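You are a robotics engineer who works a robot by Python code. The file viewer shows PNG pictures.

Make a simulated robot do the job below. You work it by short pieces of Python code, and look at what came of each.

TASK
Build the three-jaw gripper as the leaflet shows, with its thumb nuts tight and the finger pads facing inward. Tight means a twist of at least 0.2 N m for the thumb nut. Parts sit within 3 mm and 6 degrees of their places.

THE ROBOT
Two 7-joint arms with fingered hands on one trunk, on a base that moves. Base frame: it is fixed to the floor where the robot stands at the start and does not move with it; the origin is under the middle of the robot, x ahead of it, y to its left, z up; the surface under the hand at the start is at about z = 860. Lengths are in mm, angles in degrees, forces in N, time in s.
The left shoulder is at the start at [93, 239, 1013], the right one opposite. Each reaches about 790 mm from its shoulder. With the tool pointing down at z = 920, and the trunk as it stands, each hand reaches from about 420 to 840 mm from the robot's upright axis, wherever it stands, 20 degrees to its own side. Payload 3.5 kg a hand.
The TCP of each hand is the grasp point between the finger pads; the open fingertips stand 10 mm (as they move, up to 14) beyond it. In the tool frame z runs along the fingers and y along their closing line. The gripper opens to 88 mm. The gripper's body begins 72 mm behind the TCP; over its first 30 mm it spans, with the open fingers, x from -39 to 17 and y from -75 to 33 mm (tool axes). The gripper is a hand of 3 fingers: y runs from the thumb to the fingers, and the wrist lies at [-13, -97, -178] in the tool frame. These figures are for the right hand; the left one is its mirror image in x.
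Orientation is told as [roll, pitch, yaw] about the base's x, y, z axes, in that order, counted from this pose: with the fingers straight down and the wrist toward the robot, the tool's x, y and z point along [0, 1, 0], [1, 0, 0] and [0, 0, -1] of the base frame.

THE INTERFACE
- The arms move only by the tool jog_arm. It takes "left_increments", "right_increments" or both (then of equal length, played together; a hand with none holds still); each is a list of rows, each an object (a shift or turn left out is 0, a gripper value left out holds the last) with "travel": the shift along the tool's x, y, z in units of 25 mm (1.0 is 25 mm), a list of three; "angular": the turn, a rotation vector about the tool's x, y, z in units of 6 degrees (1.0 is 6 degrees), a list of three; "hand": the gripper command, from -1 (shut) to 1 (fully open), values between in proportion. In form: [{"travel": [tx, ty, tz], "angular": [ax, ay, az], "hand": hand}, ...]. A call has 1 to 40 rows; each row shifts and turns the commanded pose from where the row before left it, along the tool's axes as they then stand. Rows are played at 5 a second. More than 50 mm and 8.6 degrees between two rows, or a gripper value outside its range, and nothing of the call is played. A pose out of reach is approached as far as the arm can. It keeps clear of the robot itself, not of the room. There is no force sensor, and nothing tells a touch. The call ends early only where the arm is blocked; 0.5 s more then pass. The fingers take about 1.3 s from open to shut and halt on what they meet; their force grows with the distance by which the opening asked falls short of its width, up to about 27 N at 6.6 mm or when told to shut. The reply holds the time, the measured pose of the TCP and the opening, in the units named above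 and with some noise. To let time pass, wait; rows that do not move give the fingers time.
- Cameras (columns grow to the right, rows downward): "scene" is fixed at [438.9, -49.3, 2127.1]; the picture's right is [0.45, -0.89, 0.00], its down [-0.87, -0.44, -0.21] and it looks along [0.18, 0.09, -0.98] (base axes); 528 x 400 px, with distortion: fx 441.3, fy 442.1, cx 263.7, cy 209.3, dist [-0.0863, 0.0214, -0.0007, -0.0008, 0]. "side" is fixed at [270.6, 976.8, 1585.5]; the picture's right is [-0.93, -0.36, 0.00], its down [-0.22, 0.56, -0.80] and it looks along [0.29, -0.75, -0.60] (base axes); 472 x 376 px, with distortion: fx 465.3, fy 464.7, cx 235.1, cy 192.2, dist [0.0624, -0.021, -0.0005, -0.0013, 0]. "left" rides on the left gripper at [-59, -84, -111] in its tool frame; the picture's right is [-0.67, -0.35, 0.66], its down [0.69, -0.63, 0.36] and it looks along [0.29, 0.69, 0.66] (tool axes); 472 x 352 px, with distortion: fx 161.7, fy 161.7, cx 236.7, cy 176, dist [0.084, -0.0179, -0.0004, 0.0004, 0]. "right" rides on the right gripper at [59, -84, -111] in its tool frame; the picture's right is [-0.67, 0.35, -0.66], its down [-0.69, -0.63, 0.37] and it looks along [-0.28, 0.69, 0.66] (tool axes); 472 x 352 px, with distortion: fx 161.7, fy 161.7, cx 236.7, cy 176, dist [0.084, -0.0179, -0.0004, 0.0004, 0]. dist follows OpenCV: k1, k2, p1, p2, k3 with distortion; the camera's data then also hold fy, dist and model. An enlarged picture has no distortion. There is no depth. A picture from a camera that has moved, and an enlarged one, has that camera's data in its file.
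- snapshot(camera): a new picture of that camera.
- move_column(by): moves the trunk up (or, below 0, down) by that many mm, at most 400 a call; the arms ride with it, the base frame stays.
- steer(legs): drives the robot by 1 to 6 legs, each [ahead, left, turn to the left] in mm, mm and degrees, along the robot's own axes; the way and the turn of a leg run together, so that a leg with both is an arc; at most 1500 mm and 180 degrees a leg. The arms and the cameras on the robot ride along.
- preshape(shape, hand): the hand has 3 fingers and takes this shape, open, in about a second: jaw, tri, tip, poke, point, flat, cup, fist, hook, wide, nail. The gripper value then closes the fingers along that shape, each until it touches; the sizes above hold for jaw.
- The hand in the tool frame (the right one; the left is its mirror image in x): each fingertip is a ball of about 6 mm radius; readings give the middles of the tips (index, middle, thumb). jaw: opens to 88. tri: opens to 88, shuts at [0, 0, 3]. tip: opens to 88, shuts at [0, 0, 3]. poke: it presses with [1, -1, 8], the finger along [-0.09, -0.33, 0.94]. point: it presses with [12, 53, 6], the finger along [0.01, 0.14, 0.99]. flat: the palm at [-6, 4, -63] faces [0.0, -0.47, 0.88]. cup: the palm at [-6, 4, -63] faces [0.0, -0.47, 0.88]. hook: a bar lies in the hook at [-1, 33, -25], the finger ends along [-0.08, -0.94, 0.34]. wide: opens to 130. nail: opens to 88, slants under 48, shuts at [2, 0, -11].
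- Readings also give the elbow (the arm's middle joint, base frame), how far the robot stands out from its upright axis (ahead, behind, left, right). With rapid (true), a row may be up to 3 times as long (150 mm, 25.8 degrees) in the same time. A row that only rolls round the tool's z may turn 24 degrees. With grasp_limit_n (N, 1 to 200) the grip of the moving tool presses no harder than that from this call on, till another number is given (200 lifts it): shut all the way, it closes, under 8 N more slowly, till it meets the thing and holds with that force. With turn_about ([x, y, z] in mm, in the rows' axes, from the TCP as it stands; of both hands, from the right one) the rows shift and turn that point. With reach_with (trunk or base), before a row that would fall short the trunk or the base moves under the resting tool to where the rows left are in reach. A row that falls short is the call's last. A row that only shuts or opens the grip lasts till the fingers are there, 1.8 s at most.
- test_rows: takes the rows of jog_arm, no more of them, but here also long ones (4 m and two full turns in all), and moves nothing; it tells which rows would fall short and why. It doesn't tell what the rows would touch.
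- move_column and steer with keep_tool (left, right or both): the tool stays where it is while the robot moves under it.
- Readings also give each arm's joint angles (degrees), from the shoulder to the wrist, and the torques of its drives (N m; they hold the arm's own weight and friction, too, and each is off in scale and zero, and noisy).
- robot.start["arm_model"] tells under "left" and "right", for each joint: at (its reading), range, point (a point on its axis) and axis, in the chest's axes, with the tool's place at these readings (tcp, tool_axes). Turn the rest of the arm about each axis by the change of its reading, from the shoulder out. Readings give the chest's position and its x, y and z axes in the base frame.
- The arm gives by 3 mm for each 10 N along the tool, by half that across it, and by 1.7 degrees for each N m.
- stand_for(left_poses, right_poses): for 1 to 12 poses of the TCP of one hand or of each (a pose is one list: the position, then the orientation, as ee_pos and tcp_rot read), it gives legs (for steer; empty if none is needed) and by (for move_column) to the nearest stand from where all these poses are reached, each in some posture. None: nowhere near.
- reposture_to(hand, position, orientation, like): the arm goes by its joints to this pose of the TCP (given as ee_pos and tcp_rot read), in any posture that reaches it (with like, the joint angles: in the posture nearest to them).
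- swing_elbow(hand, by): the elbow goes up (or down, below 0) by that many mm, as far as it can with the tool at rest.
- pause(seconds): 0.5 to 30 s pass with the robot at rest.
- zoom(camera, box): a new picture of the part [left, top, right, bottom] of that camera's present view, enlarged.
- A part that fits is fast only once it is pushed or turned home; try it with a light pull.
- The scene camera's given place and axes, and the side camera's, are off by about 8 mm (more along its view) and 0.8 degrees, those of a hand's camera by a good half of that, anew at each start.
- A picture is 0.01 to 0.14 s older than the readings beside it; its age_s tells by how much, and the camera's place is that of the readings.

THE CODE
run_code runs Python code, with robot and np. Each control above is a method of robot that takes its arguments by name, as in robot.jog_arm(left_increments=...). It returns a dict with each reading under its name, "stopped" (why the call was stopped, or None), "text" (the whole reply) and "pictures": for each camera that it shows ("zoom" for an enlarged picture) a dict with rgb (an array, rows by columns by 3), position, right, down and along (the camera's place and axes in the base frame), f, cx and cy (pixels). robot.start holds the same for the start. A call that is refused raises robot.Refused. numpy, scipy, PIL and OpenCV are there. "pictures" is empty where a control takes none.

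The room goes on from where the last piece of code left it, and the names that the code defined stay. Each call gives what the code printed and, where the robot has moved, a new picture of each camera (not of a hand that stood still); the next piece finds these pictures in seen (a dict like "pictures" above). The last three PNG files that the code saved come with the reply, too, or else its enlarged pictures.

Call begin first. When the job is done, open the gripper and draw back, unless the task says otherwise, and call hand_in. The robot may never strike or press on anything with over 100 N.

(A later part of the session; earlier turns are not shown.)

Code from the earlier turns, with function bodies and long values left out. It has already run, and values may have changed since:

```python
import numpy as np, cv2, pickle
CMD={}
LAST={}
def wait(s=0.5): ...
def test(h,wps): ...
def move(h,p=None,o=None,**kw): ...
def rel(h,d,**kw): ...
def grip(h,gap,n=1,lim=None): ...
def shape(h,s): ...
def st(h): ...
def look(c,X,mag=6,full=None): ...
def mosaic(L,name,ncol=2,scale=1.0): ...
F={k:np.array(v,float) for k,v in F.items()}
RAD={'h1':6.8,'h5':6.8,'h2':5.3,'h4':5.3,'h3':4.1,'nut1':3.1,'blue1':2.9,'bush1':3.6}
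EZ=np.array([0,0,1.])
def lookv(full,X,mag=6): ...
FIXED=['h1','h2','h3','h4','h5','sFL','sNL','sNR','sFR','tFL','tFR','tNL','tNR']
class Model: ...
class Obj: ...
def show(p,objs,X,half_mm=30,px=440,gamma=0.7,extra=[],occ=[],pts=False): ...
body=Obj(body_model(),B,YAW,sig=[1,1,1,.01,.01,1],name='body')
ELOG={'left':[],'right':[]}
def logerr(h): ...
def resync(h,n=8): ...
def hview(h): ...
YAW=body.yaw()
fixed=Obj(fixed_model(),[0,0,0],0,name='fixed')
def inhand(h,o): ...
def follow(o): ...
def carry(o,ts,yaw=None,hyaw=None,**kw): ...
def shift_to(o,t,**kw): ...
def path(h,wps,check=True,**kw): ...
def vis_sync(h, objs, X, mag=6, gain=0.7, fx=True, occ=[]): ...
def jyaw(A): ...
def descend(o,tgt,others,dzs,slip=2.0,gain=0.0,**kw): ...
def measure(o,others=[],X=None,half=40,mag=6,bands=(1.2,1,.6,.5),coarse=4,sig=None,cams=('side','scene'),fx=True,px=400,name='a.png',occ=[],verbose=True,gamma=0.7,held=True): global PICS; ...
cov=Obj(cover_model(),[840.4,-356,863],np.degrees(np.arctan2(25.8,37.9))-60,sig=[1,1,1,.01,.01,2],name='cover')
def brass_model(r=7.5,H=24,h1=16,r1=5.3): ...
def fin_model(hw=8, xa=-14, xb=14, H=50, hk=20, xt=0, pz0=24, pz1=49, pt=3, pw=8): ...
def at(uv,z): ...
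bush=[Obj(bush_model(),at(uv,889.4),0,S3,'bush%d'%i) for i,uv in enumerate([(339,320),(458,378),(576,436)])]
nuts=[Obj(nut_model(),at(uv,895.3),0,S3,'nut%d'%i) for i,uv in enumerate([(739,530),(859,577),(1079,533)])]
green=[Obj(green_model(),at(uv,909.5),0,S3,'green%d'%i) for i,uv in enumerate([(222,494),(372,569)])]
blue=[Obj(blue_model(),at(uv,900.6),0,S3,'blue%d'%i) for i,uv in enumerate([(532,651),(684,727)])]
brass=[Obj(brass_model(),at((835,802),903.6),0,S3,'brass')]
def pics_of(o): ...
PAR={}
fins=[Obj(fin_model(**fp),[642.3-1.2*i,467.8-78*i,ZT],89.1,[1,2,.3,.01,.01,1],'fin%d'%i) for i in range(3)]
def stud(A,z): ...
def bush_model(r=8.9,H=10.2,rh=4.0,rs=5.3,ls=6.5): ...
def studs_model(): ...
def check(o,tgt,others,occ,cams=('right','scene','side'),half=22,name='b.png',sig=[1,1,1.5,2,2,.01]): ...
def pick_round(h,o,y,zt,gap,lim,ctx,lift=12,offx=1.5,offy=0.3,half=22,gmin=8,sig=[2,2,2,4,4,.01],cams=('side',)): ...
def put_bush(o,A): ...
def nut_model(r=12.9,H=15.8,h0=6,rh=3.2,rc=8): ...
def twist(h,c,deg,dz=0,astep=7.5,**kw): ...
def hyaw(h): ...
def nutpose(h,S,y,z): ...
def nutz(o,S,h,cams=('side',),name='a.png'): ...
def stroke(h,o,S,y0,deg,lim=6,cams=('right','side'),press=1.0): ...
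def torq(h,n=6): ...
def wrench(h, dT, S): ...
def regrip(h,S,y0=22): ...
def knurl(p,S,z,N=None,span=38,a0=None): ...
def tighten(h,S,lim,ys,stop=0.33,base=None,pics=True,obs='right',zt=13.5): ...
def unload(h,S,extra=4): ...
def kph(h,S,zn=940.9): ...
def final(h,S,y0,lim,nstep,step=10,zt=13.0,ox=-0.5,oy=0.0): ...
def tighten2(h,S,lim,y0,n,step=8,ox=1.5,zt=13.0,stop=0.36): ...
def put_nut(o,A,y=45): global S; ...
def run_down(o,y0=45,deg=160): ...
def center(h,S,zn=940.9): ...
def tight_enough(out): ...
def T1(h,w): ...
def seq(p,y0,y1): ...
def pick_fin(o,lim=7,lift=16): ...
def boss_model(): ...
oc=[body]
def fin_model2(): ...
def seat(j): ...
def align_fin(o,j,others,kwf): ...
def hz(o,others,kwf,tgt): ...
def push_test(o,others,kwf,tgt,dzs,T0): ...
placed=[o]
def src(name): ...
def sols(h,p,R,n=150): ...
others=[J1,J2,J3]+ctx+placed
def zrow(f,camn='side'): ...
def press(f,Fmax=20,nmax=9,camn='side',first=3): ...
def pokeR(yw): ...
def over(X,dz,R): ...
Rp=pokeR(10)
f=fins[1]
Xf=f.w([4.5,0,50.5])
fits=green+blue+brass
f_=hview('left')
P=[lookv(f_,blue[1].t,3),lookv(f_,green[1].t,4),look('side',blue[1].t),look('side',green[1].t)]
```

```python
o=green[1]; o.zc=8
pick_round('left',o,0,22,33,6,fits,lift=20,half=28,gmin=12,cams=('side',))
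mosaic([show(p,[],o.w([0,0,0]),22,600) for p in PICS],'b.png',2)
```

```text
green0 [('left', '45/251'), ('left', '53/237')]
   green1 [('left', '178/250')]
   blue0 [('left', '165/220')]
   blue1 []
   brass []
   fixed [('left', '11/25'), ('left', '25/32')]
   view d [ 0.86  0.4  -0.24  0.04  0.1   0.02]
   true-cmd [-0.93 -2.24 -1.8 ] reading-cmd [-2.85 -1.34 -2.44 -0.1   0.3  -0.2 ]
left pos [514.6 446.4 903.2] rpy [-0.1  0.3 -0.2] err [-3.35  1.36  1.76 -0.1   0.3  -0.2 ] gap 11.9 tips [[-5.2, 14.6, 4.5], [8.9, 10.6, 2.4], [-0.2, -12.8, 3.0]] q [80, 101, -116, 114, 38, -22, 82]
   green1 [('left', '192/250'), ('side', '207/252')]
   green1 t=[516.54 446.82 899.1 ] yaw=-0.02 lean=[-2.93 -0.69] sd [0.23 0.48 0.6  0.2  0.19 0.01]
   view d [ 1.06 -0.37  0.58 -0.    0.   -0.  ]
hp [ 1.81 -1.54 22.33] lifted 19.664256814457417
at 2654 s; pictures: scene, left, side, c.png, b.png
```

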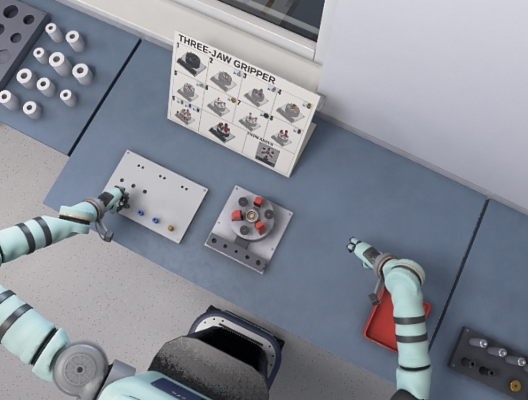

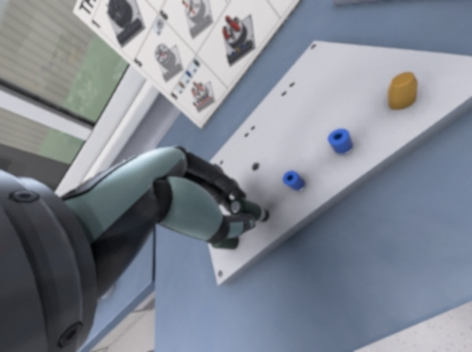

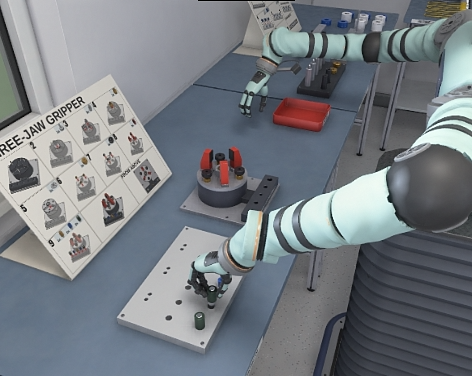

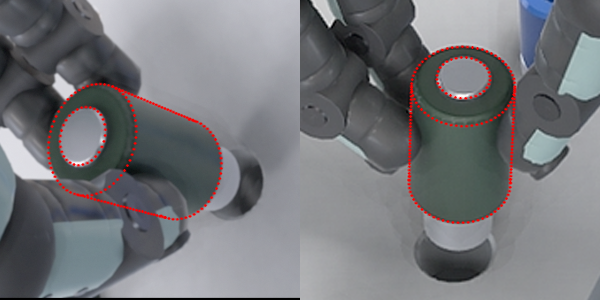

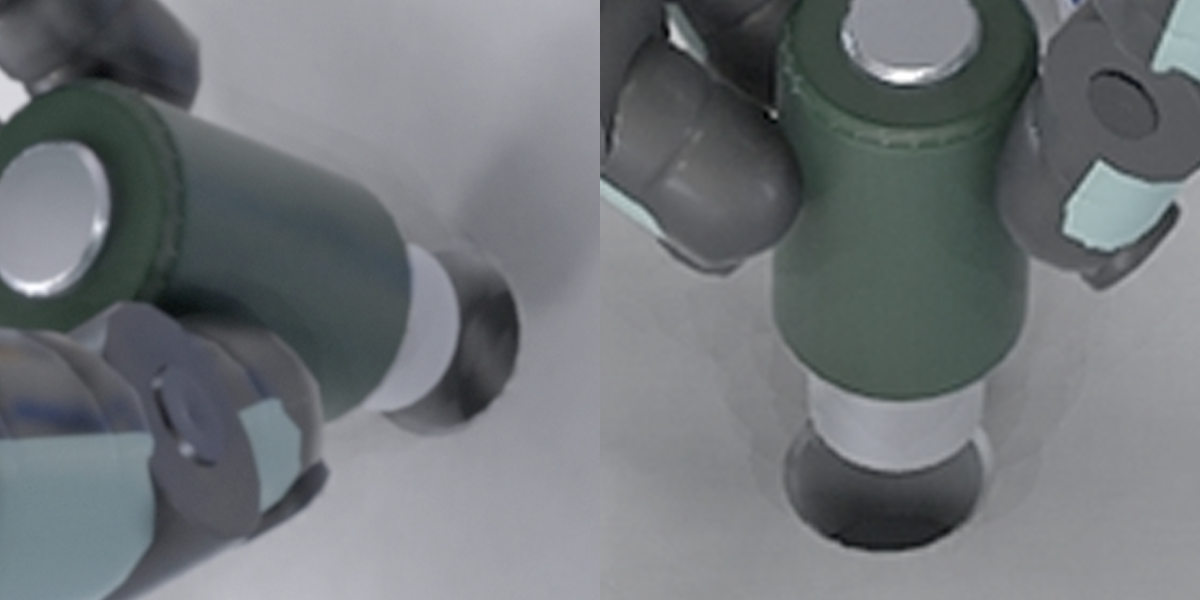

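```python
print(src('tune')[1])
def green_model(r=9.5,H=28.3,rc=4.9,hc=30,rs=6.4,L=10):
    m=Model(); m.cyl(r,0.5,H-0.7).ring(r,0.4).ring(r,H-1).ring(rc,hc-0.4).cyl(rs,-L,0).ring(rs,-L); return m
o.m=green_model()
mosaic([show(p,[o],o.w([0,0,0]),22,600) for p in PICS],'b.png',2)
print(FIXED, {k:(F[k],RAD[k]) for k in FIXED})
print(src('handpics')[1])
import subprocess; print(subprocess.run("grep -n 'fixed *=' lib*.py; grep -n -A12 'class Model' lib*.py | tail -60",shell=True,capture_output=True,text=True).stdout)
```

```text
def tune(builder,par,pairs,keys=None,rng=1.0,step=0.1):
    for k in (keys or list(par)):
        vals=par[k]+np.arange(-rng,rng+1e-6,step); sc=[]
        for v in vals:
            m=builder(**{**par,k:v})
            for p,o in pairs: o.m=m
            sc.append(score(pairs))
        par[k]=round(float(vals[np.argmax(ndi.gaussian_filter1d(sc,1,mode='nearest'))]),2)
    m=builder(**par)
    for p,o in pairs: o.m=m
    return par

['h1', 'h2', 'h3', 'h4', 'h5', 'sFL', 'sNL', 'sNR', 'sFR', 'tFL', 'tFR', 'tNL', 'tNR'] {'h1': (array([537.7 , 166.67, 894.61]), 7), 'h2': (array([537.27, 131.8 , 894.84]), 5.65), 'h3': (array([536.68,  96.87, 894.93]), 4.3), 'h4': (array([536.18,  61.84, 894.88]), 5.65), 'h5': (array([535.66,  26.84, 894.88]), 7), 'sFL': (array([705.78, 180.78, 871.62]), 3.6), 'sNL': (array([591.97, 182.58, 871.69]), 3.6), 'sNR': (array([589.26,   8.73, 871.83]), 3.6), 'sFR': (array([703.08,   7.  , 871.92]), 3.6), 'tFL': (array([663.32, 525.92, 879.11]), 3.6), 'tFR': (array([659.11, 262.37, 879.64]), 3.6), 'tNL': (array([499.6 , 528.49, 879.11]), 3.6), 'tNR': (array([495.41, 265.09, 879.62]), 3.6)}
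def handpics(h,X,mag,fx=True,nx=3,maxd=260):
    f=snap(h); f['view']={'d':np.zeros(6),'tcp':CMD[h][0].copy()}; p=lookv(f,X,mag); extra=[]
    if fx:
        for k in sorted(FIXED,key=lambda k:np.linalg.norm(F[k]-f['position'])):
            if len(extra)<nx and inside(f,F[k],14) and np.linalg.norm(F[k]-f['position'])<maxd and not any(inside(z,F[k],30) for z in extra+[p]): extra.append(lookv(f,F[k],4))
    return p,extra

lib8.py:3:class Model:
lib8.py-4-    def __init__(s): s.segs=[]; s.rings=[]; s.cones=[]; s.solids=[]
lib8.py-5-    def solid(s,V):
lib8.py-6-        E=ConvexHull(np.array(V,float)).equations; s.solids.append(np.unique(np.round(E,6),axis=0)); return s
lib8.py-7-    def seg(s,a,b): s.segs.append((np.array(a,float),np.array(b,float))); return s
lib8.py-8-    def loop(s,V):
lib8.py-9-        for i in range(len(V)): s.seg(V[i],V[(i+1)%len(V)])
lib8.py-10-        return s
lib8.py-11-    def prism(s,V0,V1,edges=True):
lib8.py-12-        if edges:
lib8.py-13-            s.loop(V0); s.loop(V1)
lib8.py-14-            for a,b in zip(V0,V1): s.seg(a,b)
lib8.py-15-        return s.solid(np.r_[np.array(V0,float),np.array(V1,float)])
at 2654 s; pictures: b.png
```

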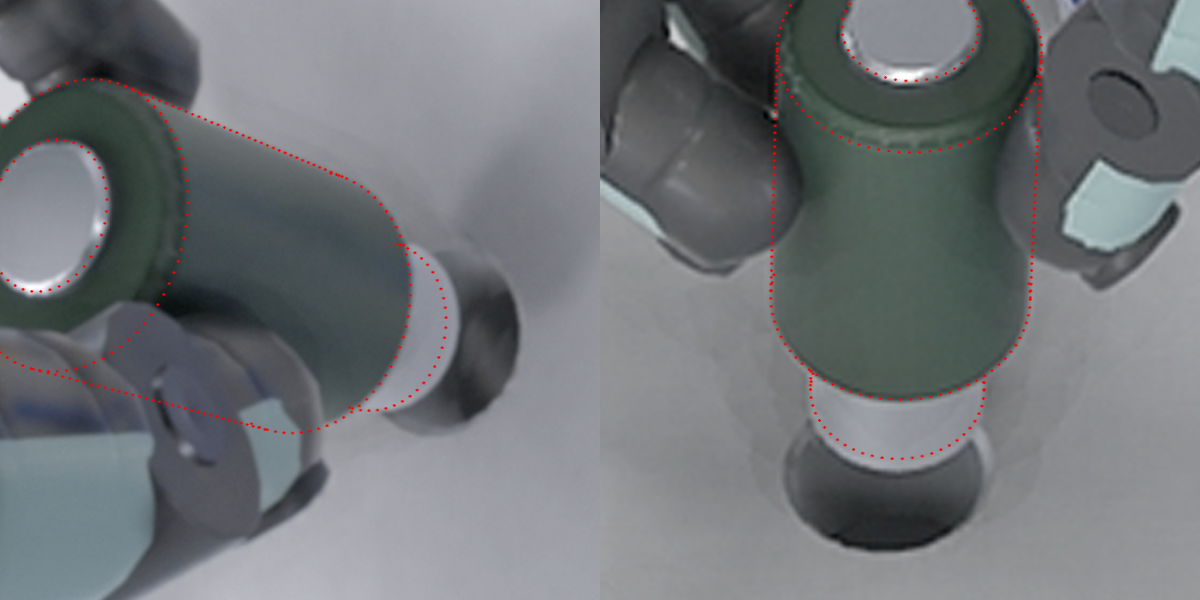

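```python
GM=green_model(L=11.3); o.m=GM
print(fixed, fixed.sig, fixed.m.rings[:3], len(fixed.m.rings), len(fixed.m.segs), len(fixed.m.solids))
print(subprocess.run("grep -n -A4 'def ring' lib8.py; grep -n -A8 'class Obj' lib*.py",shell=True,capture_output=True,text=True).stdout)
for k in ('h1','h2','h3','h4','h5'): F[k][2]=894.85
Hh=F['h5'].copy()
rel('left',[0,0,60],step=10); follow(o)
carry(o,[[520,300,965],[Hh[0]-10,Hh[1]+60,955],Hh+45*EZ],hyaw=0); logerr('left'); st('left')
asm=[cov]+bush+nuts+placed
kw9=dict(half=28,mag=4,cams=('side',))
measure(o,asm,occ=oc,X=o.w([0,0,-12]),**kw9); print(o.t-Hh,o.hp)
```

```text
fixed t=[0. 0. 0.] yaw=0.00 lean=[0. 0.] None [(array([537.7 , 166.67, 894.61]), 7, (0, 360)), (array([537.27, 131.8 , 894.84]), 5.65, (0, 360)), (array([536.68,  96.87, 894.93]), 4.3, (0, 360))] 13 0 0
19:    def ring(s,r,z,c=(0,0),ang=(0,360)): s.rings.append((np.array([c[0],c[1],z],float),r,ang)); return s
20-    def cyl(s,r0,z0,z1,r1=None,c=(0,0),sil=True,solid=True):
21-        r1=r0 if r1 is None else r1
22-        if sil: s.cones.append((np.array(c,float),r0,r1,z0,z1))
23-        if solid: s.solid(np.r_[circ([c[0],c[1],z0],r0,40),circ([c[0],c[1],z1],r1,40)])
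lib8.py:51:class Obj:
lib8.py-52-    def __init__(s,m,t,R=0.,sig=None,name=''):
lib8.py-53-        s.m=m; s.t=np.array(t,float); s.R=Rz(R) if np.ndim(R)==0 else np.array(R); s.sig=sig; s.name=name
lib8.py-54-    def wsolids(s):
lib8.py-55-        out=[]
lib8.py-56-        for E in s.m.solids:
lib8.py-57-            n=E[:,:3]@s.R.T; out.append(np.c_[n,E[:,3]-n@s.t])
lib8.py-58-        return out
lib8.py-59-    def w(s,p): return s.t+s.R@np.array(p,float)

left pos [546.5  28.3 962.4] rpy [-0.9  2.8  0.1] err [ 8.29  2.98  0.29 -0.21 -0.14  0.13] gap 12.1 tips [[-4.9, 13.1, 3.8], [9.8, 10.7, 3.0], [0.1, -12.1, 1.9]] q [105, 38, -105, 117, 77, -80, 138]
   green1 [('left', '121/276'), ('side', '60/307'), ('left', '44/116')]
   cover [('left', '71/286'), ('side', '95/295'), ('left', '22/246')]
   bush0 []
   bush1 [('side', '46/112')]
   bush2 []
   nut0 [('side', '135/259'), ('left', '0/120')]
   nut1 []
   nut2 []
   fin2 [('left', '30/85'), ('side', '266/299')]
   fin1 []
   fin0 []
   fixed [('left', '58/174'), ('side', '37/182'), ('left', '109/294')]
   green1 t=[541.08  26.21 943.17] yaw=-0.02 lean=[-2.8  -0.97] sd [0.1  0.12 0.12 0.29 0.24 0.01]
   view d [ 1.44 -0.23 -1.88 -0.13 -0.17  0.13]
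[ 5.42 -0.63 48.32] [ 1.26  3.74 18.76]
at 2663 s; pictures: scene, left, side, a.png
```

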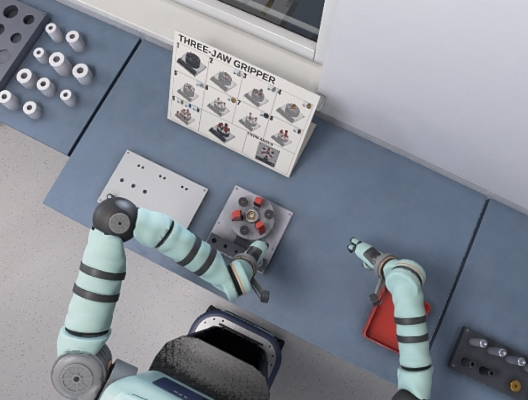

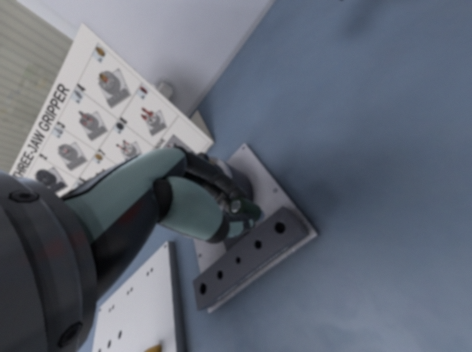

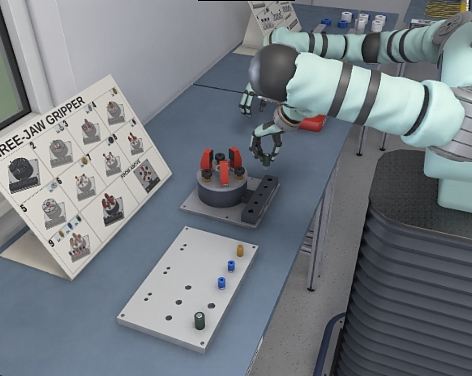

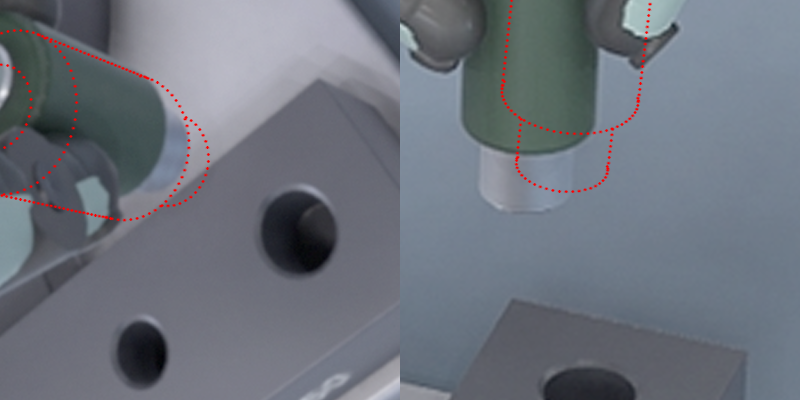

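```python
def sync(h,n=3):
    ELOG[h]=[]
    for i in range(n): wait(0.5); logerr(h)
    resync(h)
sync('left')
o.t=CMD['left'][0]+CMD['left'][1]@np.array([1.81,-1.54,22.33]); o.R=np.eye(3); inhand('left',o)
measure(o,asm,occ=oc,X=o.w([0,0,-12]),**kw9); print(o.t-Hh,o.hp)
```

```text
resync left [ 8.79  0.95 -0.11 -0.21 -0.14  0.13] 3
   green1 [('left', '197/288'), ('side', '226/306'), ('left', '58/97')]
   cover [('left', '74/361'), ('side', '135/390'), ('left', '45/249')]
   bush0 []
   bush1 [('side', '46/112')]
   bush2 []
   nut0 [('side', '140/259')]
   nut1 []
   nut2 []
   fin2 [('left', '44/141'), ('side', '322/424')]
   fin1 []
   fin0 []
   fixed [('left', '98/153'), ('side', '36/182'), ('left', '149/294')]
   green1 t=[546.13  26.61 939.42] yaw=-0.01 lean=[1.71 0.75] sd [0.05 0.07 0.06 0.15 0.13 0.01]
   view d [-0.07 -2.4   0.33 -0.04 -0.03  0.28]
[10.47 -0.22 44.57] [ 0.77  0.14 22.58]
at 2665 s; pictures: scene, side, a.png
```

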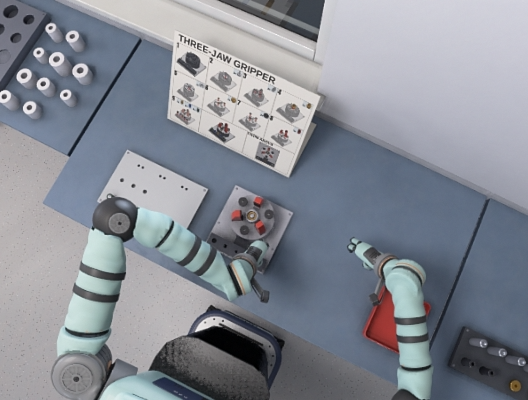

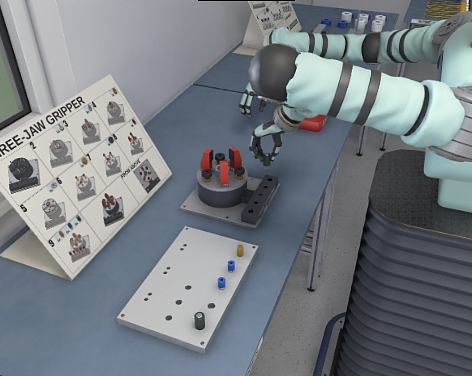

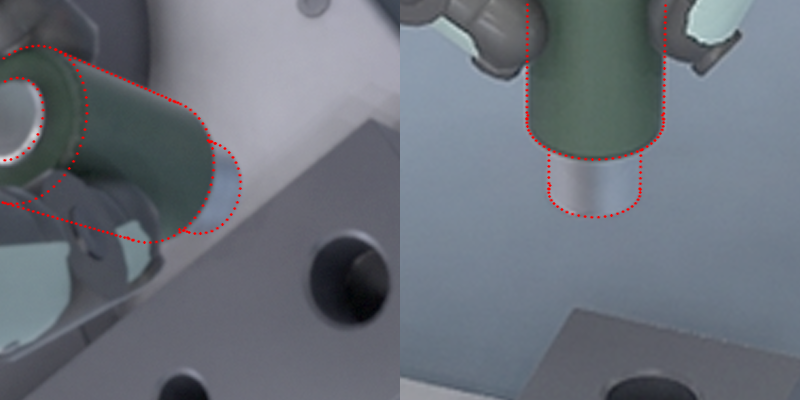

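```python
def align_fit(o,Hh,L,kw,tol=0.3):
    carry(o,[Hh+(L+9)*EZ],step=6); measure(o,asm,occ=oc,verbose=False,X=o.w([0,0,-5]),**kw); print(o.t-Hh,o.tilt())
    carry(o,[Hh+(L+4)*EZ],step=3); measure(o,asm,occ=oc,verbose=False,X=o.w([0,0,-2]),**kw); print(o.t-Hh,o.tilt())
    for i in range(4):
        d=o.w([0,0,-L])-Hh; shift_to(o,o.t-d+1.5*EZ); measure(o,asm,occ=oc,verbose=False,X=o.w([0,0,0]),**kw); d=o.w([0,0,-L])-Hh
        print('  spigot off',d,'lean',o.tilt(),'gap',LAST['left_finger_gap'])
        if np.linalg.norm(d[:2])<tol: break
    mosaic([show(p,[o,fixed],o.w([0,0,0]),26,500) for p in PICS],'a.png',len(PICS))
align_fit(o,Hh,11.3,kw9); st('left')
```

```text
[-1.51  0.95 20.89] [ 0.09 -0.09]
[ 1.13  0.23 14.97] [ 0.12 -0.55]
  spigot off [ 0.15 -0.58  2.18] lean [ 0.16 -0.38] gap 12.9
  spigot off [-0.3   0.22  1.48] lean [ 0.04 -0.19] gap 12.9
  spigot off [0.26 0.18 0.99] lean [ 0.2  -0.03] gap 12.9
  spigot off [ 0.06 -0.11  1.47] lean [ 0.24 -0.26] gap 12.9
left pos [535.9  26.7 929.7] rpy [ 0.   1.5 -0. ] err [-0.22  1.58 -0.13  0.24  0.5  -0.13] gap 12.9 tips [[-6.1, 13.0, 3.3], [8.9, 11.2, 3.3], [-0.8, -12.1, 2.9]] q [101, 34, -107, 118, 72, -83, 144]
at 2673 s; pictures: scene, left, side, a.png
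```

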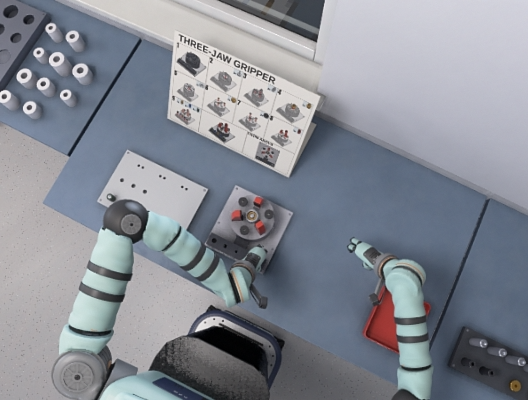

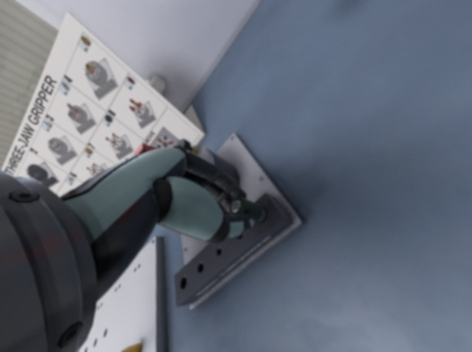

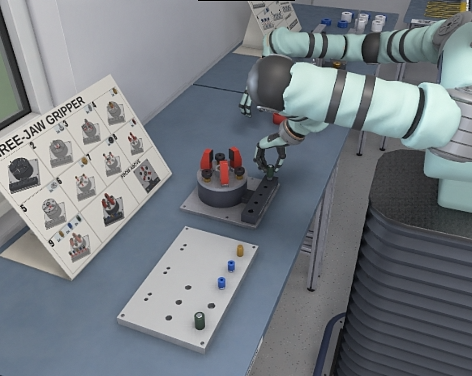

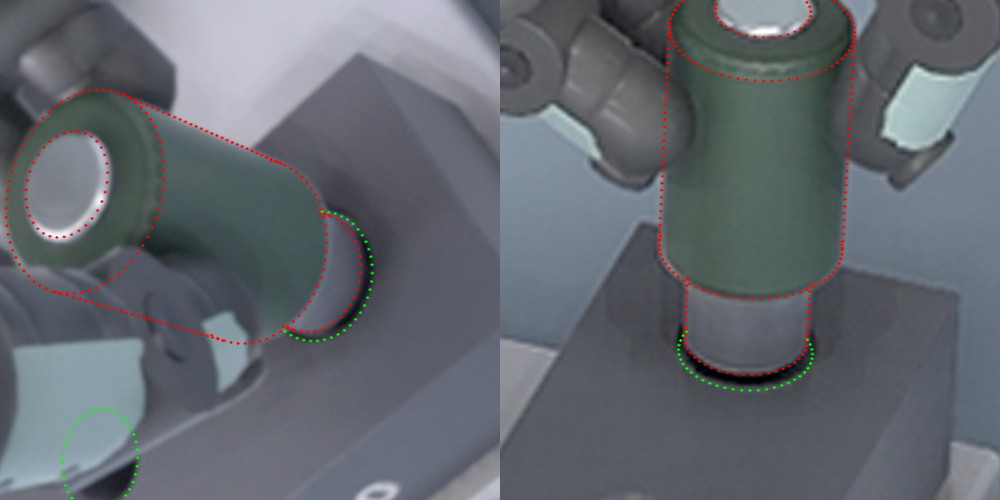

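```python
mm=Model(); mm.solid([[x,y,z] for x in (-13,13) for y in (-85,85) for z in (-22,-0.6)])
manif=Obj(mm,[536.7,96.85,894.85],YAW,None,'manif'); oc9=[body,manif]
T0=torq('left',3)
ok=descend(o,Hh,asm,[2.5,2.5,2.5,2.5,2,1.5],gain=0.3,slip=2,occ=oc9,**kw9); print(ok); st('left')
print(wrench('left',torq('left',2)-T0,o.t)[0].round(2))
```

```text
down: off [ 0.03 -0.11 10.48] lean [ 0.84 -1.4 ] yaw 0.0 hp [ 1.71 -0.13 21.99] gap 13.0
  down: off [-0.23 -0.22  8.81] lean [-1.88 -0.32] yaw 0.0 hp [ 1.55 -0.38 21.16] gap 13.0
  down: off [ 0.14 -0.25  7.14] lean [-0.41  1.36] yaw 0.1 hp [ 1.45 -0.1  20.33] gap 13.1
  down: off [ 0.1  -0.55  6.03] lean [-0.72 -1.  ] yaw 0.0 hp [ 1.07 -0.1  18.94] gap 13.3
  it stopped following
False
left pos [535.4  26.  921.1] rpy [-0.2  1.4 -0.1] err [-0.7   0.66  1.27  0.04  0.4  -0.22] gap 13.3 tips [[-6.1, 13.0, 3.3], [8.6, 10.3, 3.1], [-0.8, -12.1, 2.9]] q [100, 34, -108, 117, 70, -83, 144]
[-0.02 -0.   -6.26 -0.01 -0.02 -0.01]
at 2681 s; pictures: scene, left, side, a.png
```

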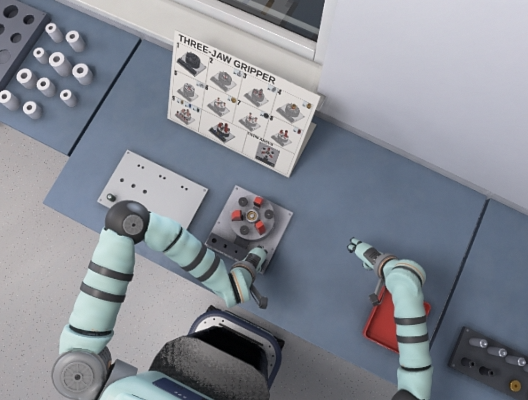

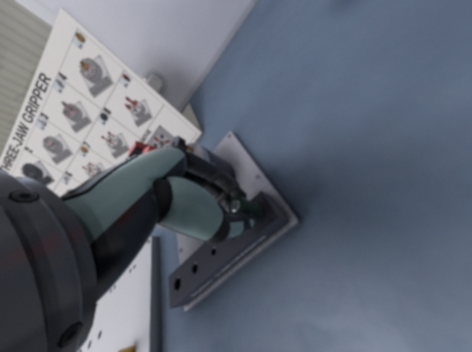

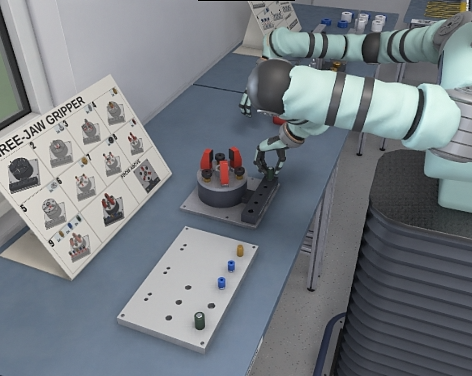

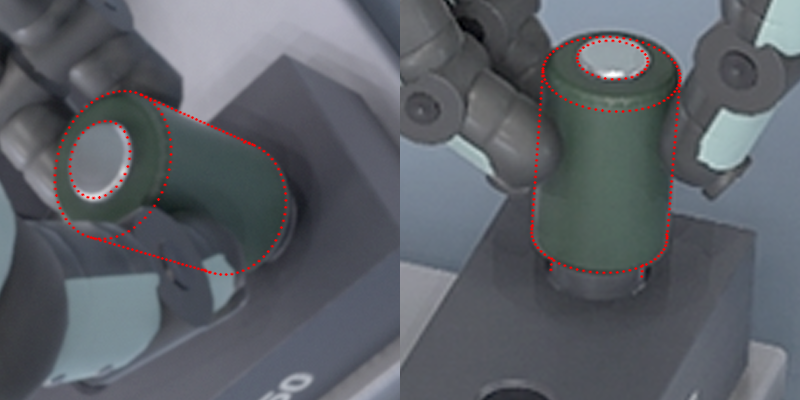

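```python
def pushfit(o,Hh,dzs,T0,kw,Fmax=20):
    for dz in dzs:
        rel(o.h,[0,0,dz],step=1.5); w,_=wrench(o.h,torq(o.h,2)-T0,o.t)
        z=o.t.copy(); o.t=o.t+np.array([0,0,0.5*dz if o.t[2]-Hh[2]>1 and dz<0 else 0]); measure(o,asm,occ=oc9,verbose=False,**kw)
        print('  dz %.1f F %s off %s lean %s hp %s gap %s'%(dz,w[:3].round(1),o.t-Hh,o.tilt(),o.hp,LAST[o.h+'_finger_gap']))
        if abs(w[2])>Fmax or o.hp[2]<12: break
grip('left',0,lim=13,n=2)
pushfit(o,Hh,[-1.5,-1.5,-1.5,-1.5,-1.5],T0,kw9); st('left')
```

```text
dz -1.5 F [-0.3  0.1 -8. ] off [ 0.19 -0.29  5.37] lean [ 0.69 -0.62] hp [ 1.32 -0.03 18.1 ] gap 11.5
  dz -1.5 F [ -0.1  -0.2 -10.9] off [ 0.37 -0.92  4.78] lean [ 0.37 -0.96] hp [ 0.7   0.15 17.19] gap 11.5
  dz -1.5 F [-0.4  0.  -8.6] off [-0.04 -0.65  2.33] lean [0.74 0.14] hp [ 0.96 -0.25 18.14] gap 11.9
  dz -1.5 F [-0.4  0.2 -8.8] off [ 0.05 -0.61  1.49] lean [0.53 0.74] hp [ 1.   -0.18 17.48] gap 12.0
  dz -1.5 F [-0.6  0.3 -9.8] off [-0.12 -0.74  0.81] lean [0.82 0.47] hp [ 0.87 -0.35 16.67] gap 11.8
left pos [535.4  25.9 914.6] rpy [-0.1  1.1 -0.2] err [-0.7   0.56  2.27  0.14  0.1  -0.33] gap 11.8 tips [[-4.8, 12.7, 1.8], [9.1, 10.1, 2.1], [-0.9, -12.6, 1.6]] q [99, 33, -108, 116, 69, -83, 144]
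at 2692 s; pictures: scene, left, side, a.png
```

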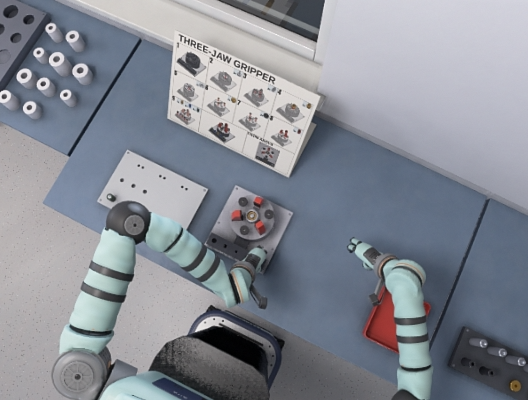

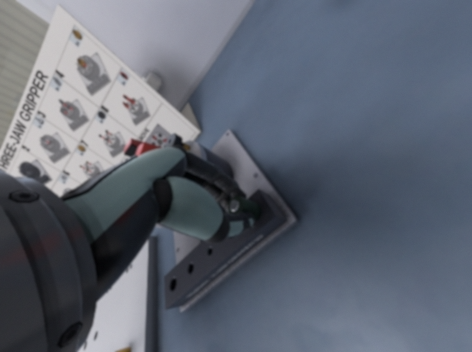

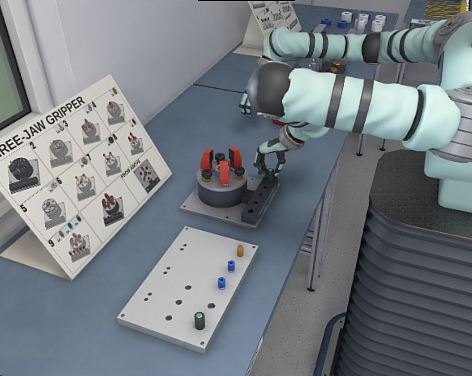

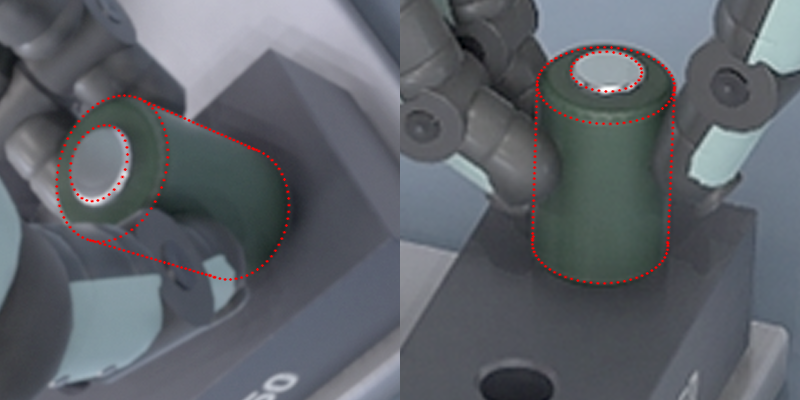

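```python
pushfit(o,Hh,[-1.5,-1.5,-1.5],T0,kw9,Fmax=15)
pushfit(o,Hh,[3,3,1.5,1.5],T0,kw9,Fmax=20); st('left')
```

```text
dz -1.5 F [ -1.8  -0.7 -13.1] off [-0.26 -0.74  0.81] lean [ 1.44 -0.17] hp [ 0.85 -0.51 15.17] gap 11.9
  dz -1.5 F [ -1.8  -1.2 -16.2] off [-0.28 -0.5   0.85] lean [ 1.48 -0.8 ] hp [ 1.08 -0.56 13.63] gap 11.9
  dz 3.0 F [  0.4   0.4 -11.3] off [-0.29 -0.32  0.82] lean [ 1.59 -0.44] hp [ 1.27 -0.53 16.65] gap 11.4
  dz 3.0 F [-1.5  0.8 -4.3] off [-0.14 -0.55  0.83] lean [0.68 0.21] hp [ 1.07 -0.33 19.64] gap 10.6
  dz 1.5 F [ 0.6  0.5 -2. ] off [ 0.13 -0.5   0.94] lean [0.11 0.47] hp [ 1.14 -0.05 21.03] gap 10.0
  dz 1.5 F [-1.5  1.1  0.6] off [ 0.01 -0.55  0.96] lean [-0.11  0.62] hp [ 1.09 -0.15 22.51] gap 9.9
left pos [535.5  26.4 916.7] rpy [-0.1  1.3 -0.1] err [-0.6   1.06 -1.63  0.14  0.3  -0.23] gap 9.9 tips [[-4.5, 13.0, 4.4], [9.7, 10.7, 3.9], [0.0, -11.9, 3.1]] q [100, 33, -108, 116, 69, -82, 144]
at 2704 s; pictures: scene, side, a.png
```

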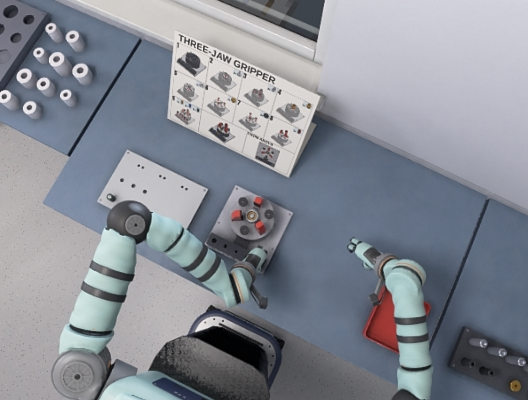

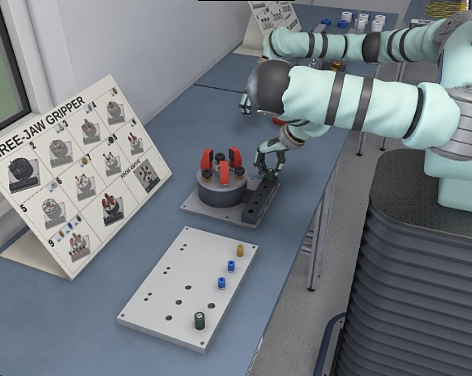

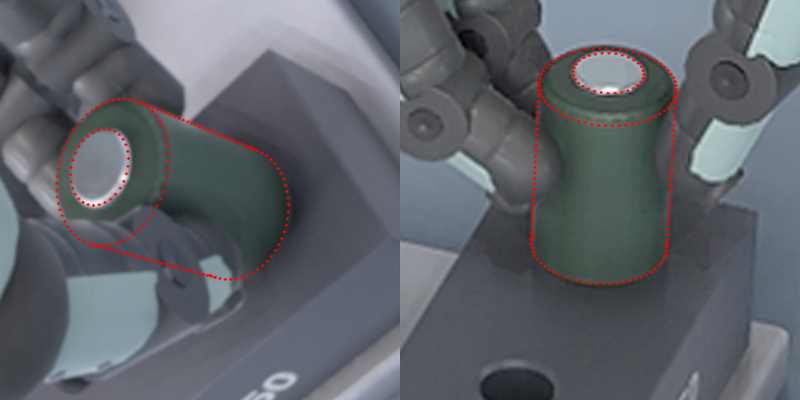

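```python
pushfit(o,Hh,[1.5],T0,kw9); pushfit(o,Hh,[-2.5],T0,kw9)
def letgo(o,k,gap):
    global fixed
    grip('left',gap,lim=6); wait(0.4); rel('left',[0,0,12],step=4); rel('left',[0,0,38],step=12); o.sig=None
    FIXED.remove(k); m=Model()
    for kk in FIXED: m.ring(RAD[kk],F[kk][2],c=F[kk][:2])
    fixed.m=m; asm.append(o); fits.remove(o)
letgo(o,'h5',30)
def topick(o):
    path('left',[((525,200,985),0),((o.t[0],o.t[1],985),0)]); sync('left')
o=blue[1]; o.zc=6; topick(o)
pick_round('left',o,0,18,29,6,fits,lift=20,half=24,gmin=8,cams=('side',))
mosaic([show(p,[],o.w([0,0,0]),20,600) for p in PICS],'b.png',2)
```

```text
dz 1.5 F [-0.3 -0.   4.4] off [-0.05 -0.5   1.02] lean [0.06 0.73] hp [ 1.15 -0.18 23.95] gap 10.4
  dz -2.5 F [-0.1  1.7  2.5] off [-0.09 -0.46  1.06] lean [0.48 0.68] hp [ 1.18 -0.26 21.42] gap 10.7
Traceback (most recent call last):
  File "code158", line 8, in <module>
    letgo(o,'h5',30)
    ~~~~~^^^^^^^^^^^
  File "code158", line 4, in letgo
    grip('left',gap,lim=6); wait(0.4); rel('left',[0,0,12],step=4); rel('left',[0,0,38],step=12); o.sig=None
                            ~~~~^^^^^
Refused: 0.4 is not a number from 0.5 to 30
at 2710 s; pictures: scene, left, side, a.png
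```

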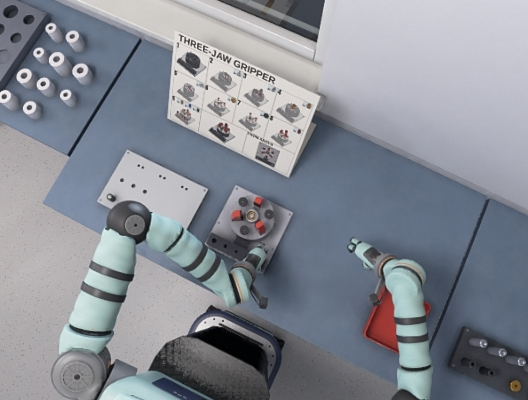

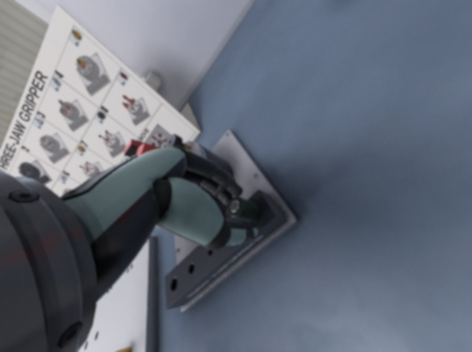

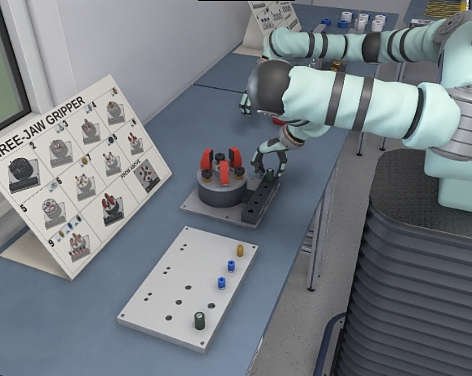

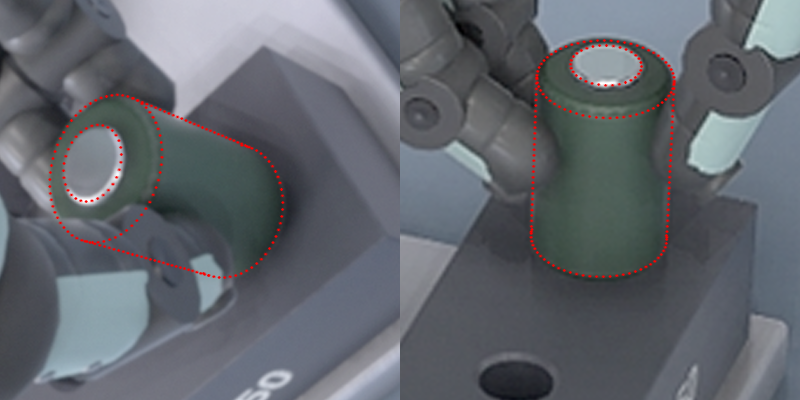

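```python
def letgo(o,k,gap):
    grip('left',gap,lim=6); wait(0.5); rel('left',[0,0,12],step=4); rel('left',[0,0,38],step=12); o.sig=None
    FIXED.remove(k); m=Model()
    for kk in FIXED: m.ring(RAD[kk],F[kk][2],c=F[kk][:2])
    fixed.m=m; asm.append(o); fits.remove(o)
letgo(o,'h5',30)
def topick(o):
    path('left',[((520,CMD['left'][0][1],990),0),((520,200,990),0),((o.t[0],o.t[1],985),0)]); sync('left')
o=blue[1]; o.zc=6; topick(o)
pick_round('left',o,0,18,29,6,fits,lift=20,half=24,gmin=8,cams=('side',))
mosaic([show(p,[],o.w([0,0,0]),20,600) for p in PICS],'b.png',2)
```

```text
resync left [-5.21  1.21  1.7  -0.2   0.3   0.  ] 3
   green0 []
   blue0 [('left', '55/222')]
   blue1 [('left', '136/222')]
   brass [('left', '126/152'), ('left', '120/136')]
   fixed [('left', '25/32'), ('left', '26/62')]
   view d [ 0.81 -0.62  0.34 -0.03  0.06  0.18]
   true-cmd [-0.12 -3.17 -0.63] reading-cmd [-1.08 -1.43  0.45 -0.   -0.   -0.1 ]
left pos [514.4 347.2 898.6] rpy [-0.   0.  -0.1] err [-1.98  2.07  0.65 -0.   -0.   -0.1 ] gap 4.6 tips [[-6.1, 12.7, 3.8], [10.1, 9.0, 2.3], [-0.9, -8.7, 2.5]] q [84, 91, -118, 126, 30, -44, 108]
   blue1 [('left', '139/222'), ('side', '136/224')]
   blue1 t=[516.54 348.23 901.1 ] yaw=0.03 lean=[ 1.52 -2.24] sd [0.24 0.56 0.59 0.35 0.38 0.01]
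   view d [ 1.35  0.01  0.03  0.01 -0.01 -0.  ]
hp [ 3.15  0.02 16.85] lifted 21.14578477173086
at 2729 s; pictures: scene, left, side, c.png, b.png
```

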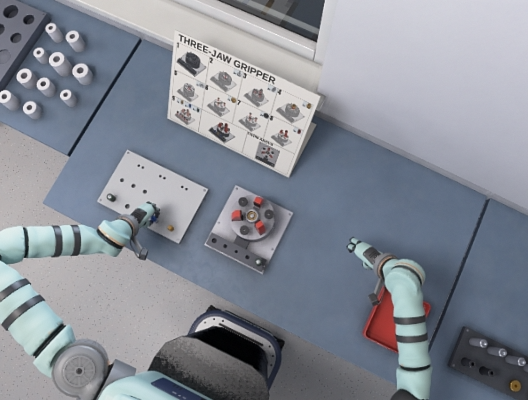

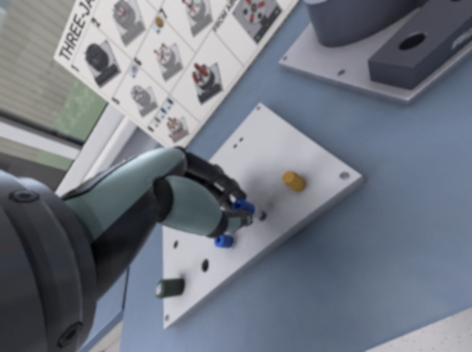

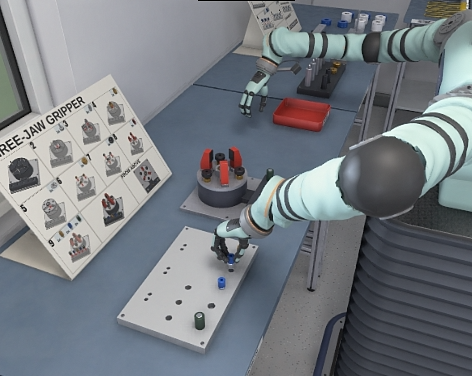

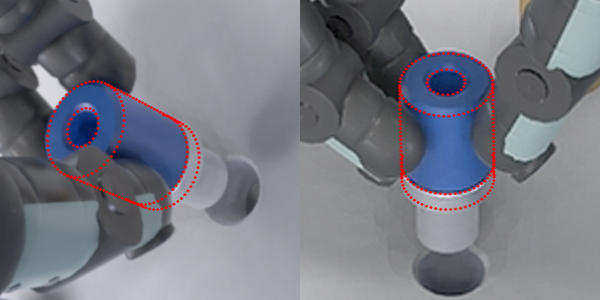

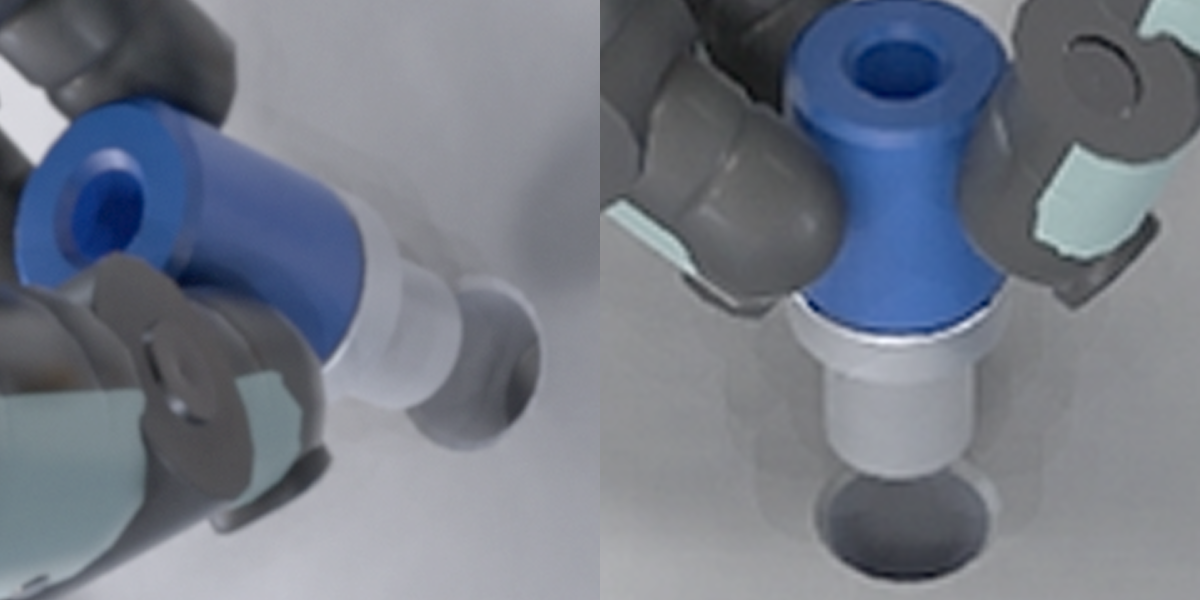

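```python
def blue_model(r=7.4,H=21.4,rh=3.0,hb=4.3,rs=5.0,L=11.3):
    m=Model(); m.cyl(r,0.3,H-0.5).ring(r,0.2).ring(r-0.3,hb).ring(r,H-0.7).ring(rh,H-0.5).cyl(rs,-L,0).ring(rs,-L); return m
BM=blue_model()
for b in blue: b.m=BM; b.t=b.w([0,0,-0.6])
inhand('left',o); o.sig=[1,1,1,3,3,.01]
measure(o,fx=False,half=20,cams=('side',),name='c.png',px=500); print(o.hp)
def tohole(o,k,L=11.3):
    Hh=F[k].copy(); rel('left',[0,0,55],step=10); follow(o)
    carry(o,[[518,250,965],[Hh[0]-14,Hh[1]+25,960]],hyaw=0)
    sync('left'); follow(o); carry(o,[Hh+42*EZ],step=12); st('left')
    o.sig=[2,2,2,3,3,.01]
    measure(o,asm,occ=oc9,X=o.w([0,0,-10]),verbose=False,coarse=5,**kw9); print(o.t-Hh,o.tilt(),o.hp); return Hh
Hh=tohole(o,'h4')
```

```text
blue1 [('left', '178/226'), ('side', '159/233')]
   blue1 t=[515.98 347.7  901.26] yaw=0.01 lean=[ 0.67 -1.34] sd [0.18 0.44 0.47 0.19 0.18 0.01]
   view d [ 0.75 -0.09  0.23  0.04  0.01 -0.  ]
[ 2.6  -0.52 16.68]
resync left [ 4.16  1.14 -3.15  0.34  0.17 -0.3 ] 3
left pos [537.2  60.6 953.6] rpy [-1.2 -1.  -0.2] err [ 0.84  0.94  0.    0.14 -0.33  0.1 ] gap 5.6 tips [[-5.1, 13.2, 4.3], [8.9, 8.9, 2.9], [0.3, -9.1, 2.9]] q [103, 43, -108, 125, 69, -83, 144]
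[ 3.14 -2.73 40.33] [-0.02 -0.3 ] [ 0.01  2.67 18.47]
at 2739 s; pictures: scene, left, side, c.png, a.png
```

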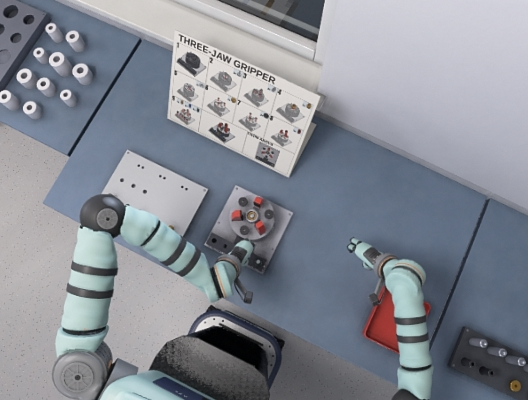

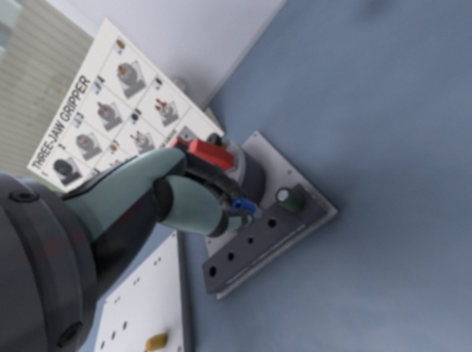

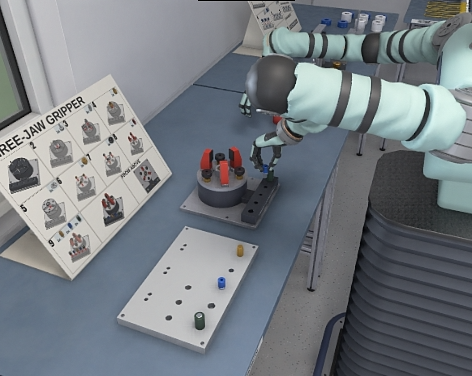

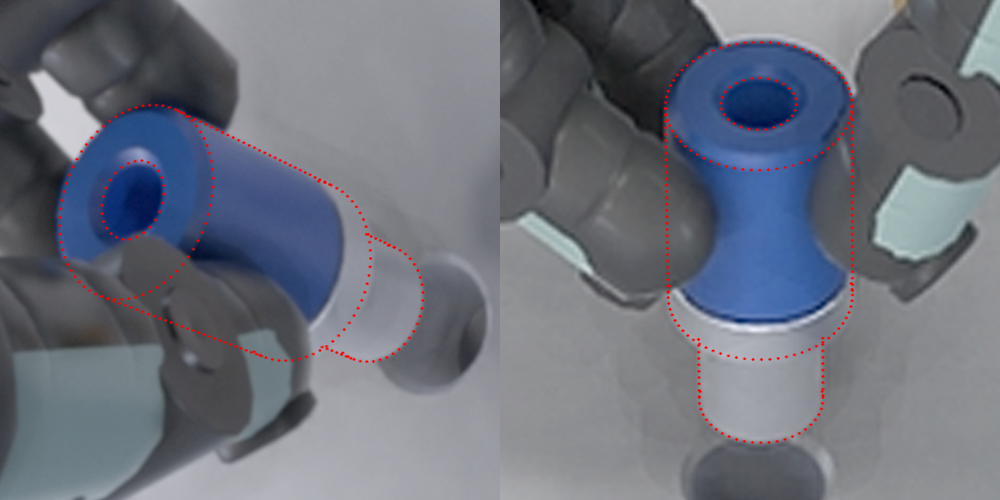

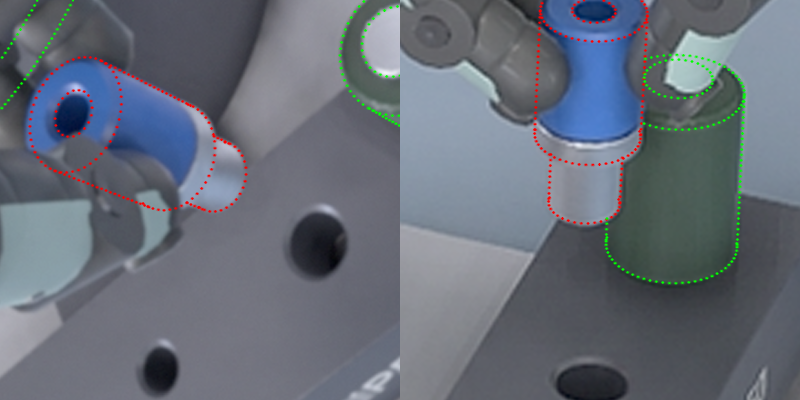

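```python
align_fit(o,Hh,11.3,kw9); st('left')
T0=torq('left',3)
ok=descend(o,Hh,asm,[2,2,2,2],gain=0.3,slip=1.5,occ=oc9,name='b.png',**kw9); print(ok); st('left')
print(wrench('left',torq('left',2)-T0,o.t)[0].round(2))
```

```text
[ 0.07 -0.35 21.47] [0.11 0.03]
[ 0.21  0.46 14.88] [ 0.08 -0.12]
  spigot off [-0.25  0.15  1.29] lean [-0.06 -0.23] gap 5.6
left pos [532.7  64.1 926. ] rpy [-1.6 -1.1 -0.2] err [-0.24  1.75  0.69  0.01 -0.34  0.09] gap 5.6 tips [[-5.1, 13.2, 4.3], [8.9, 8.9, 2.9], [0.3, -9.1, 2.9]] q [99, 42, -109, 124, 64, -84, 146]
  down: off [-0.22 -0.57 10.99] lean [-1.13  0.34] yaw -0.3 hp [-0.43  2.66 17.54] gap 5.6
  down: off [ 0.06 -0.53 10.12] lean [0.15 0.8 ] yaw -0.3 hp [-0.58  2.89 16.41] gap 5.6
  it stopped following
False
left pos [534.3  62.7 922. ] rpy [-1.6 -1.1 -0.2] err [ 1.22  0.21  0.69  0.01 -0.34  0.09] gap 5.6 tips [[-5.1, 13.2, 4.3], [8.9, 8.9, 2.9], [0.3, -9.1, 2.9]] q [98, 41, -109, 124, 63, -84, 146]
[-0.03  0.08 -1.4   0.01  0.01  0.  ]
at 2748 s; pictures: scene, left, side, a.png, b.png
```

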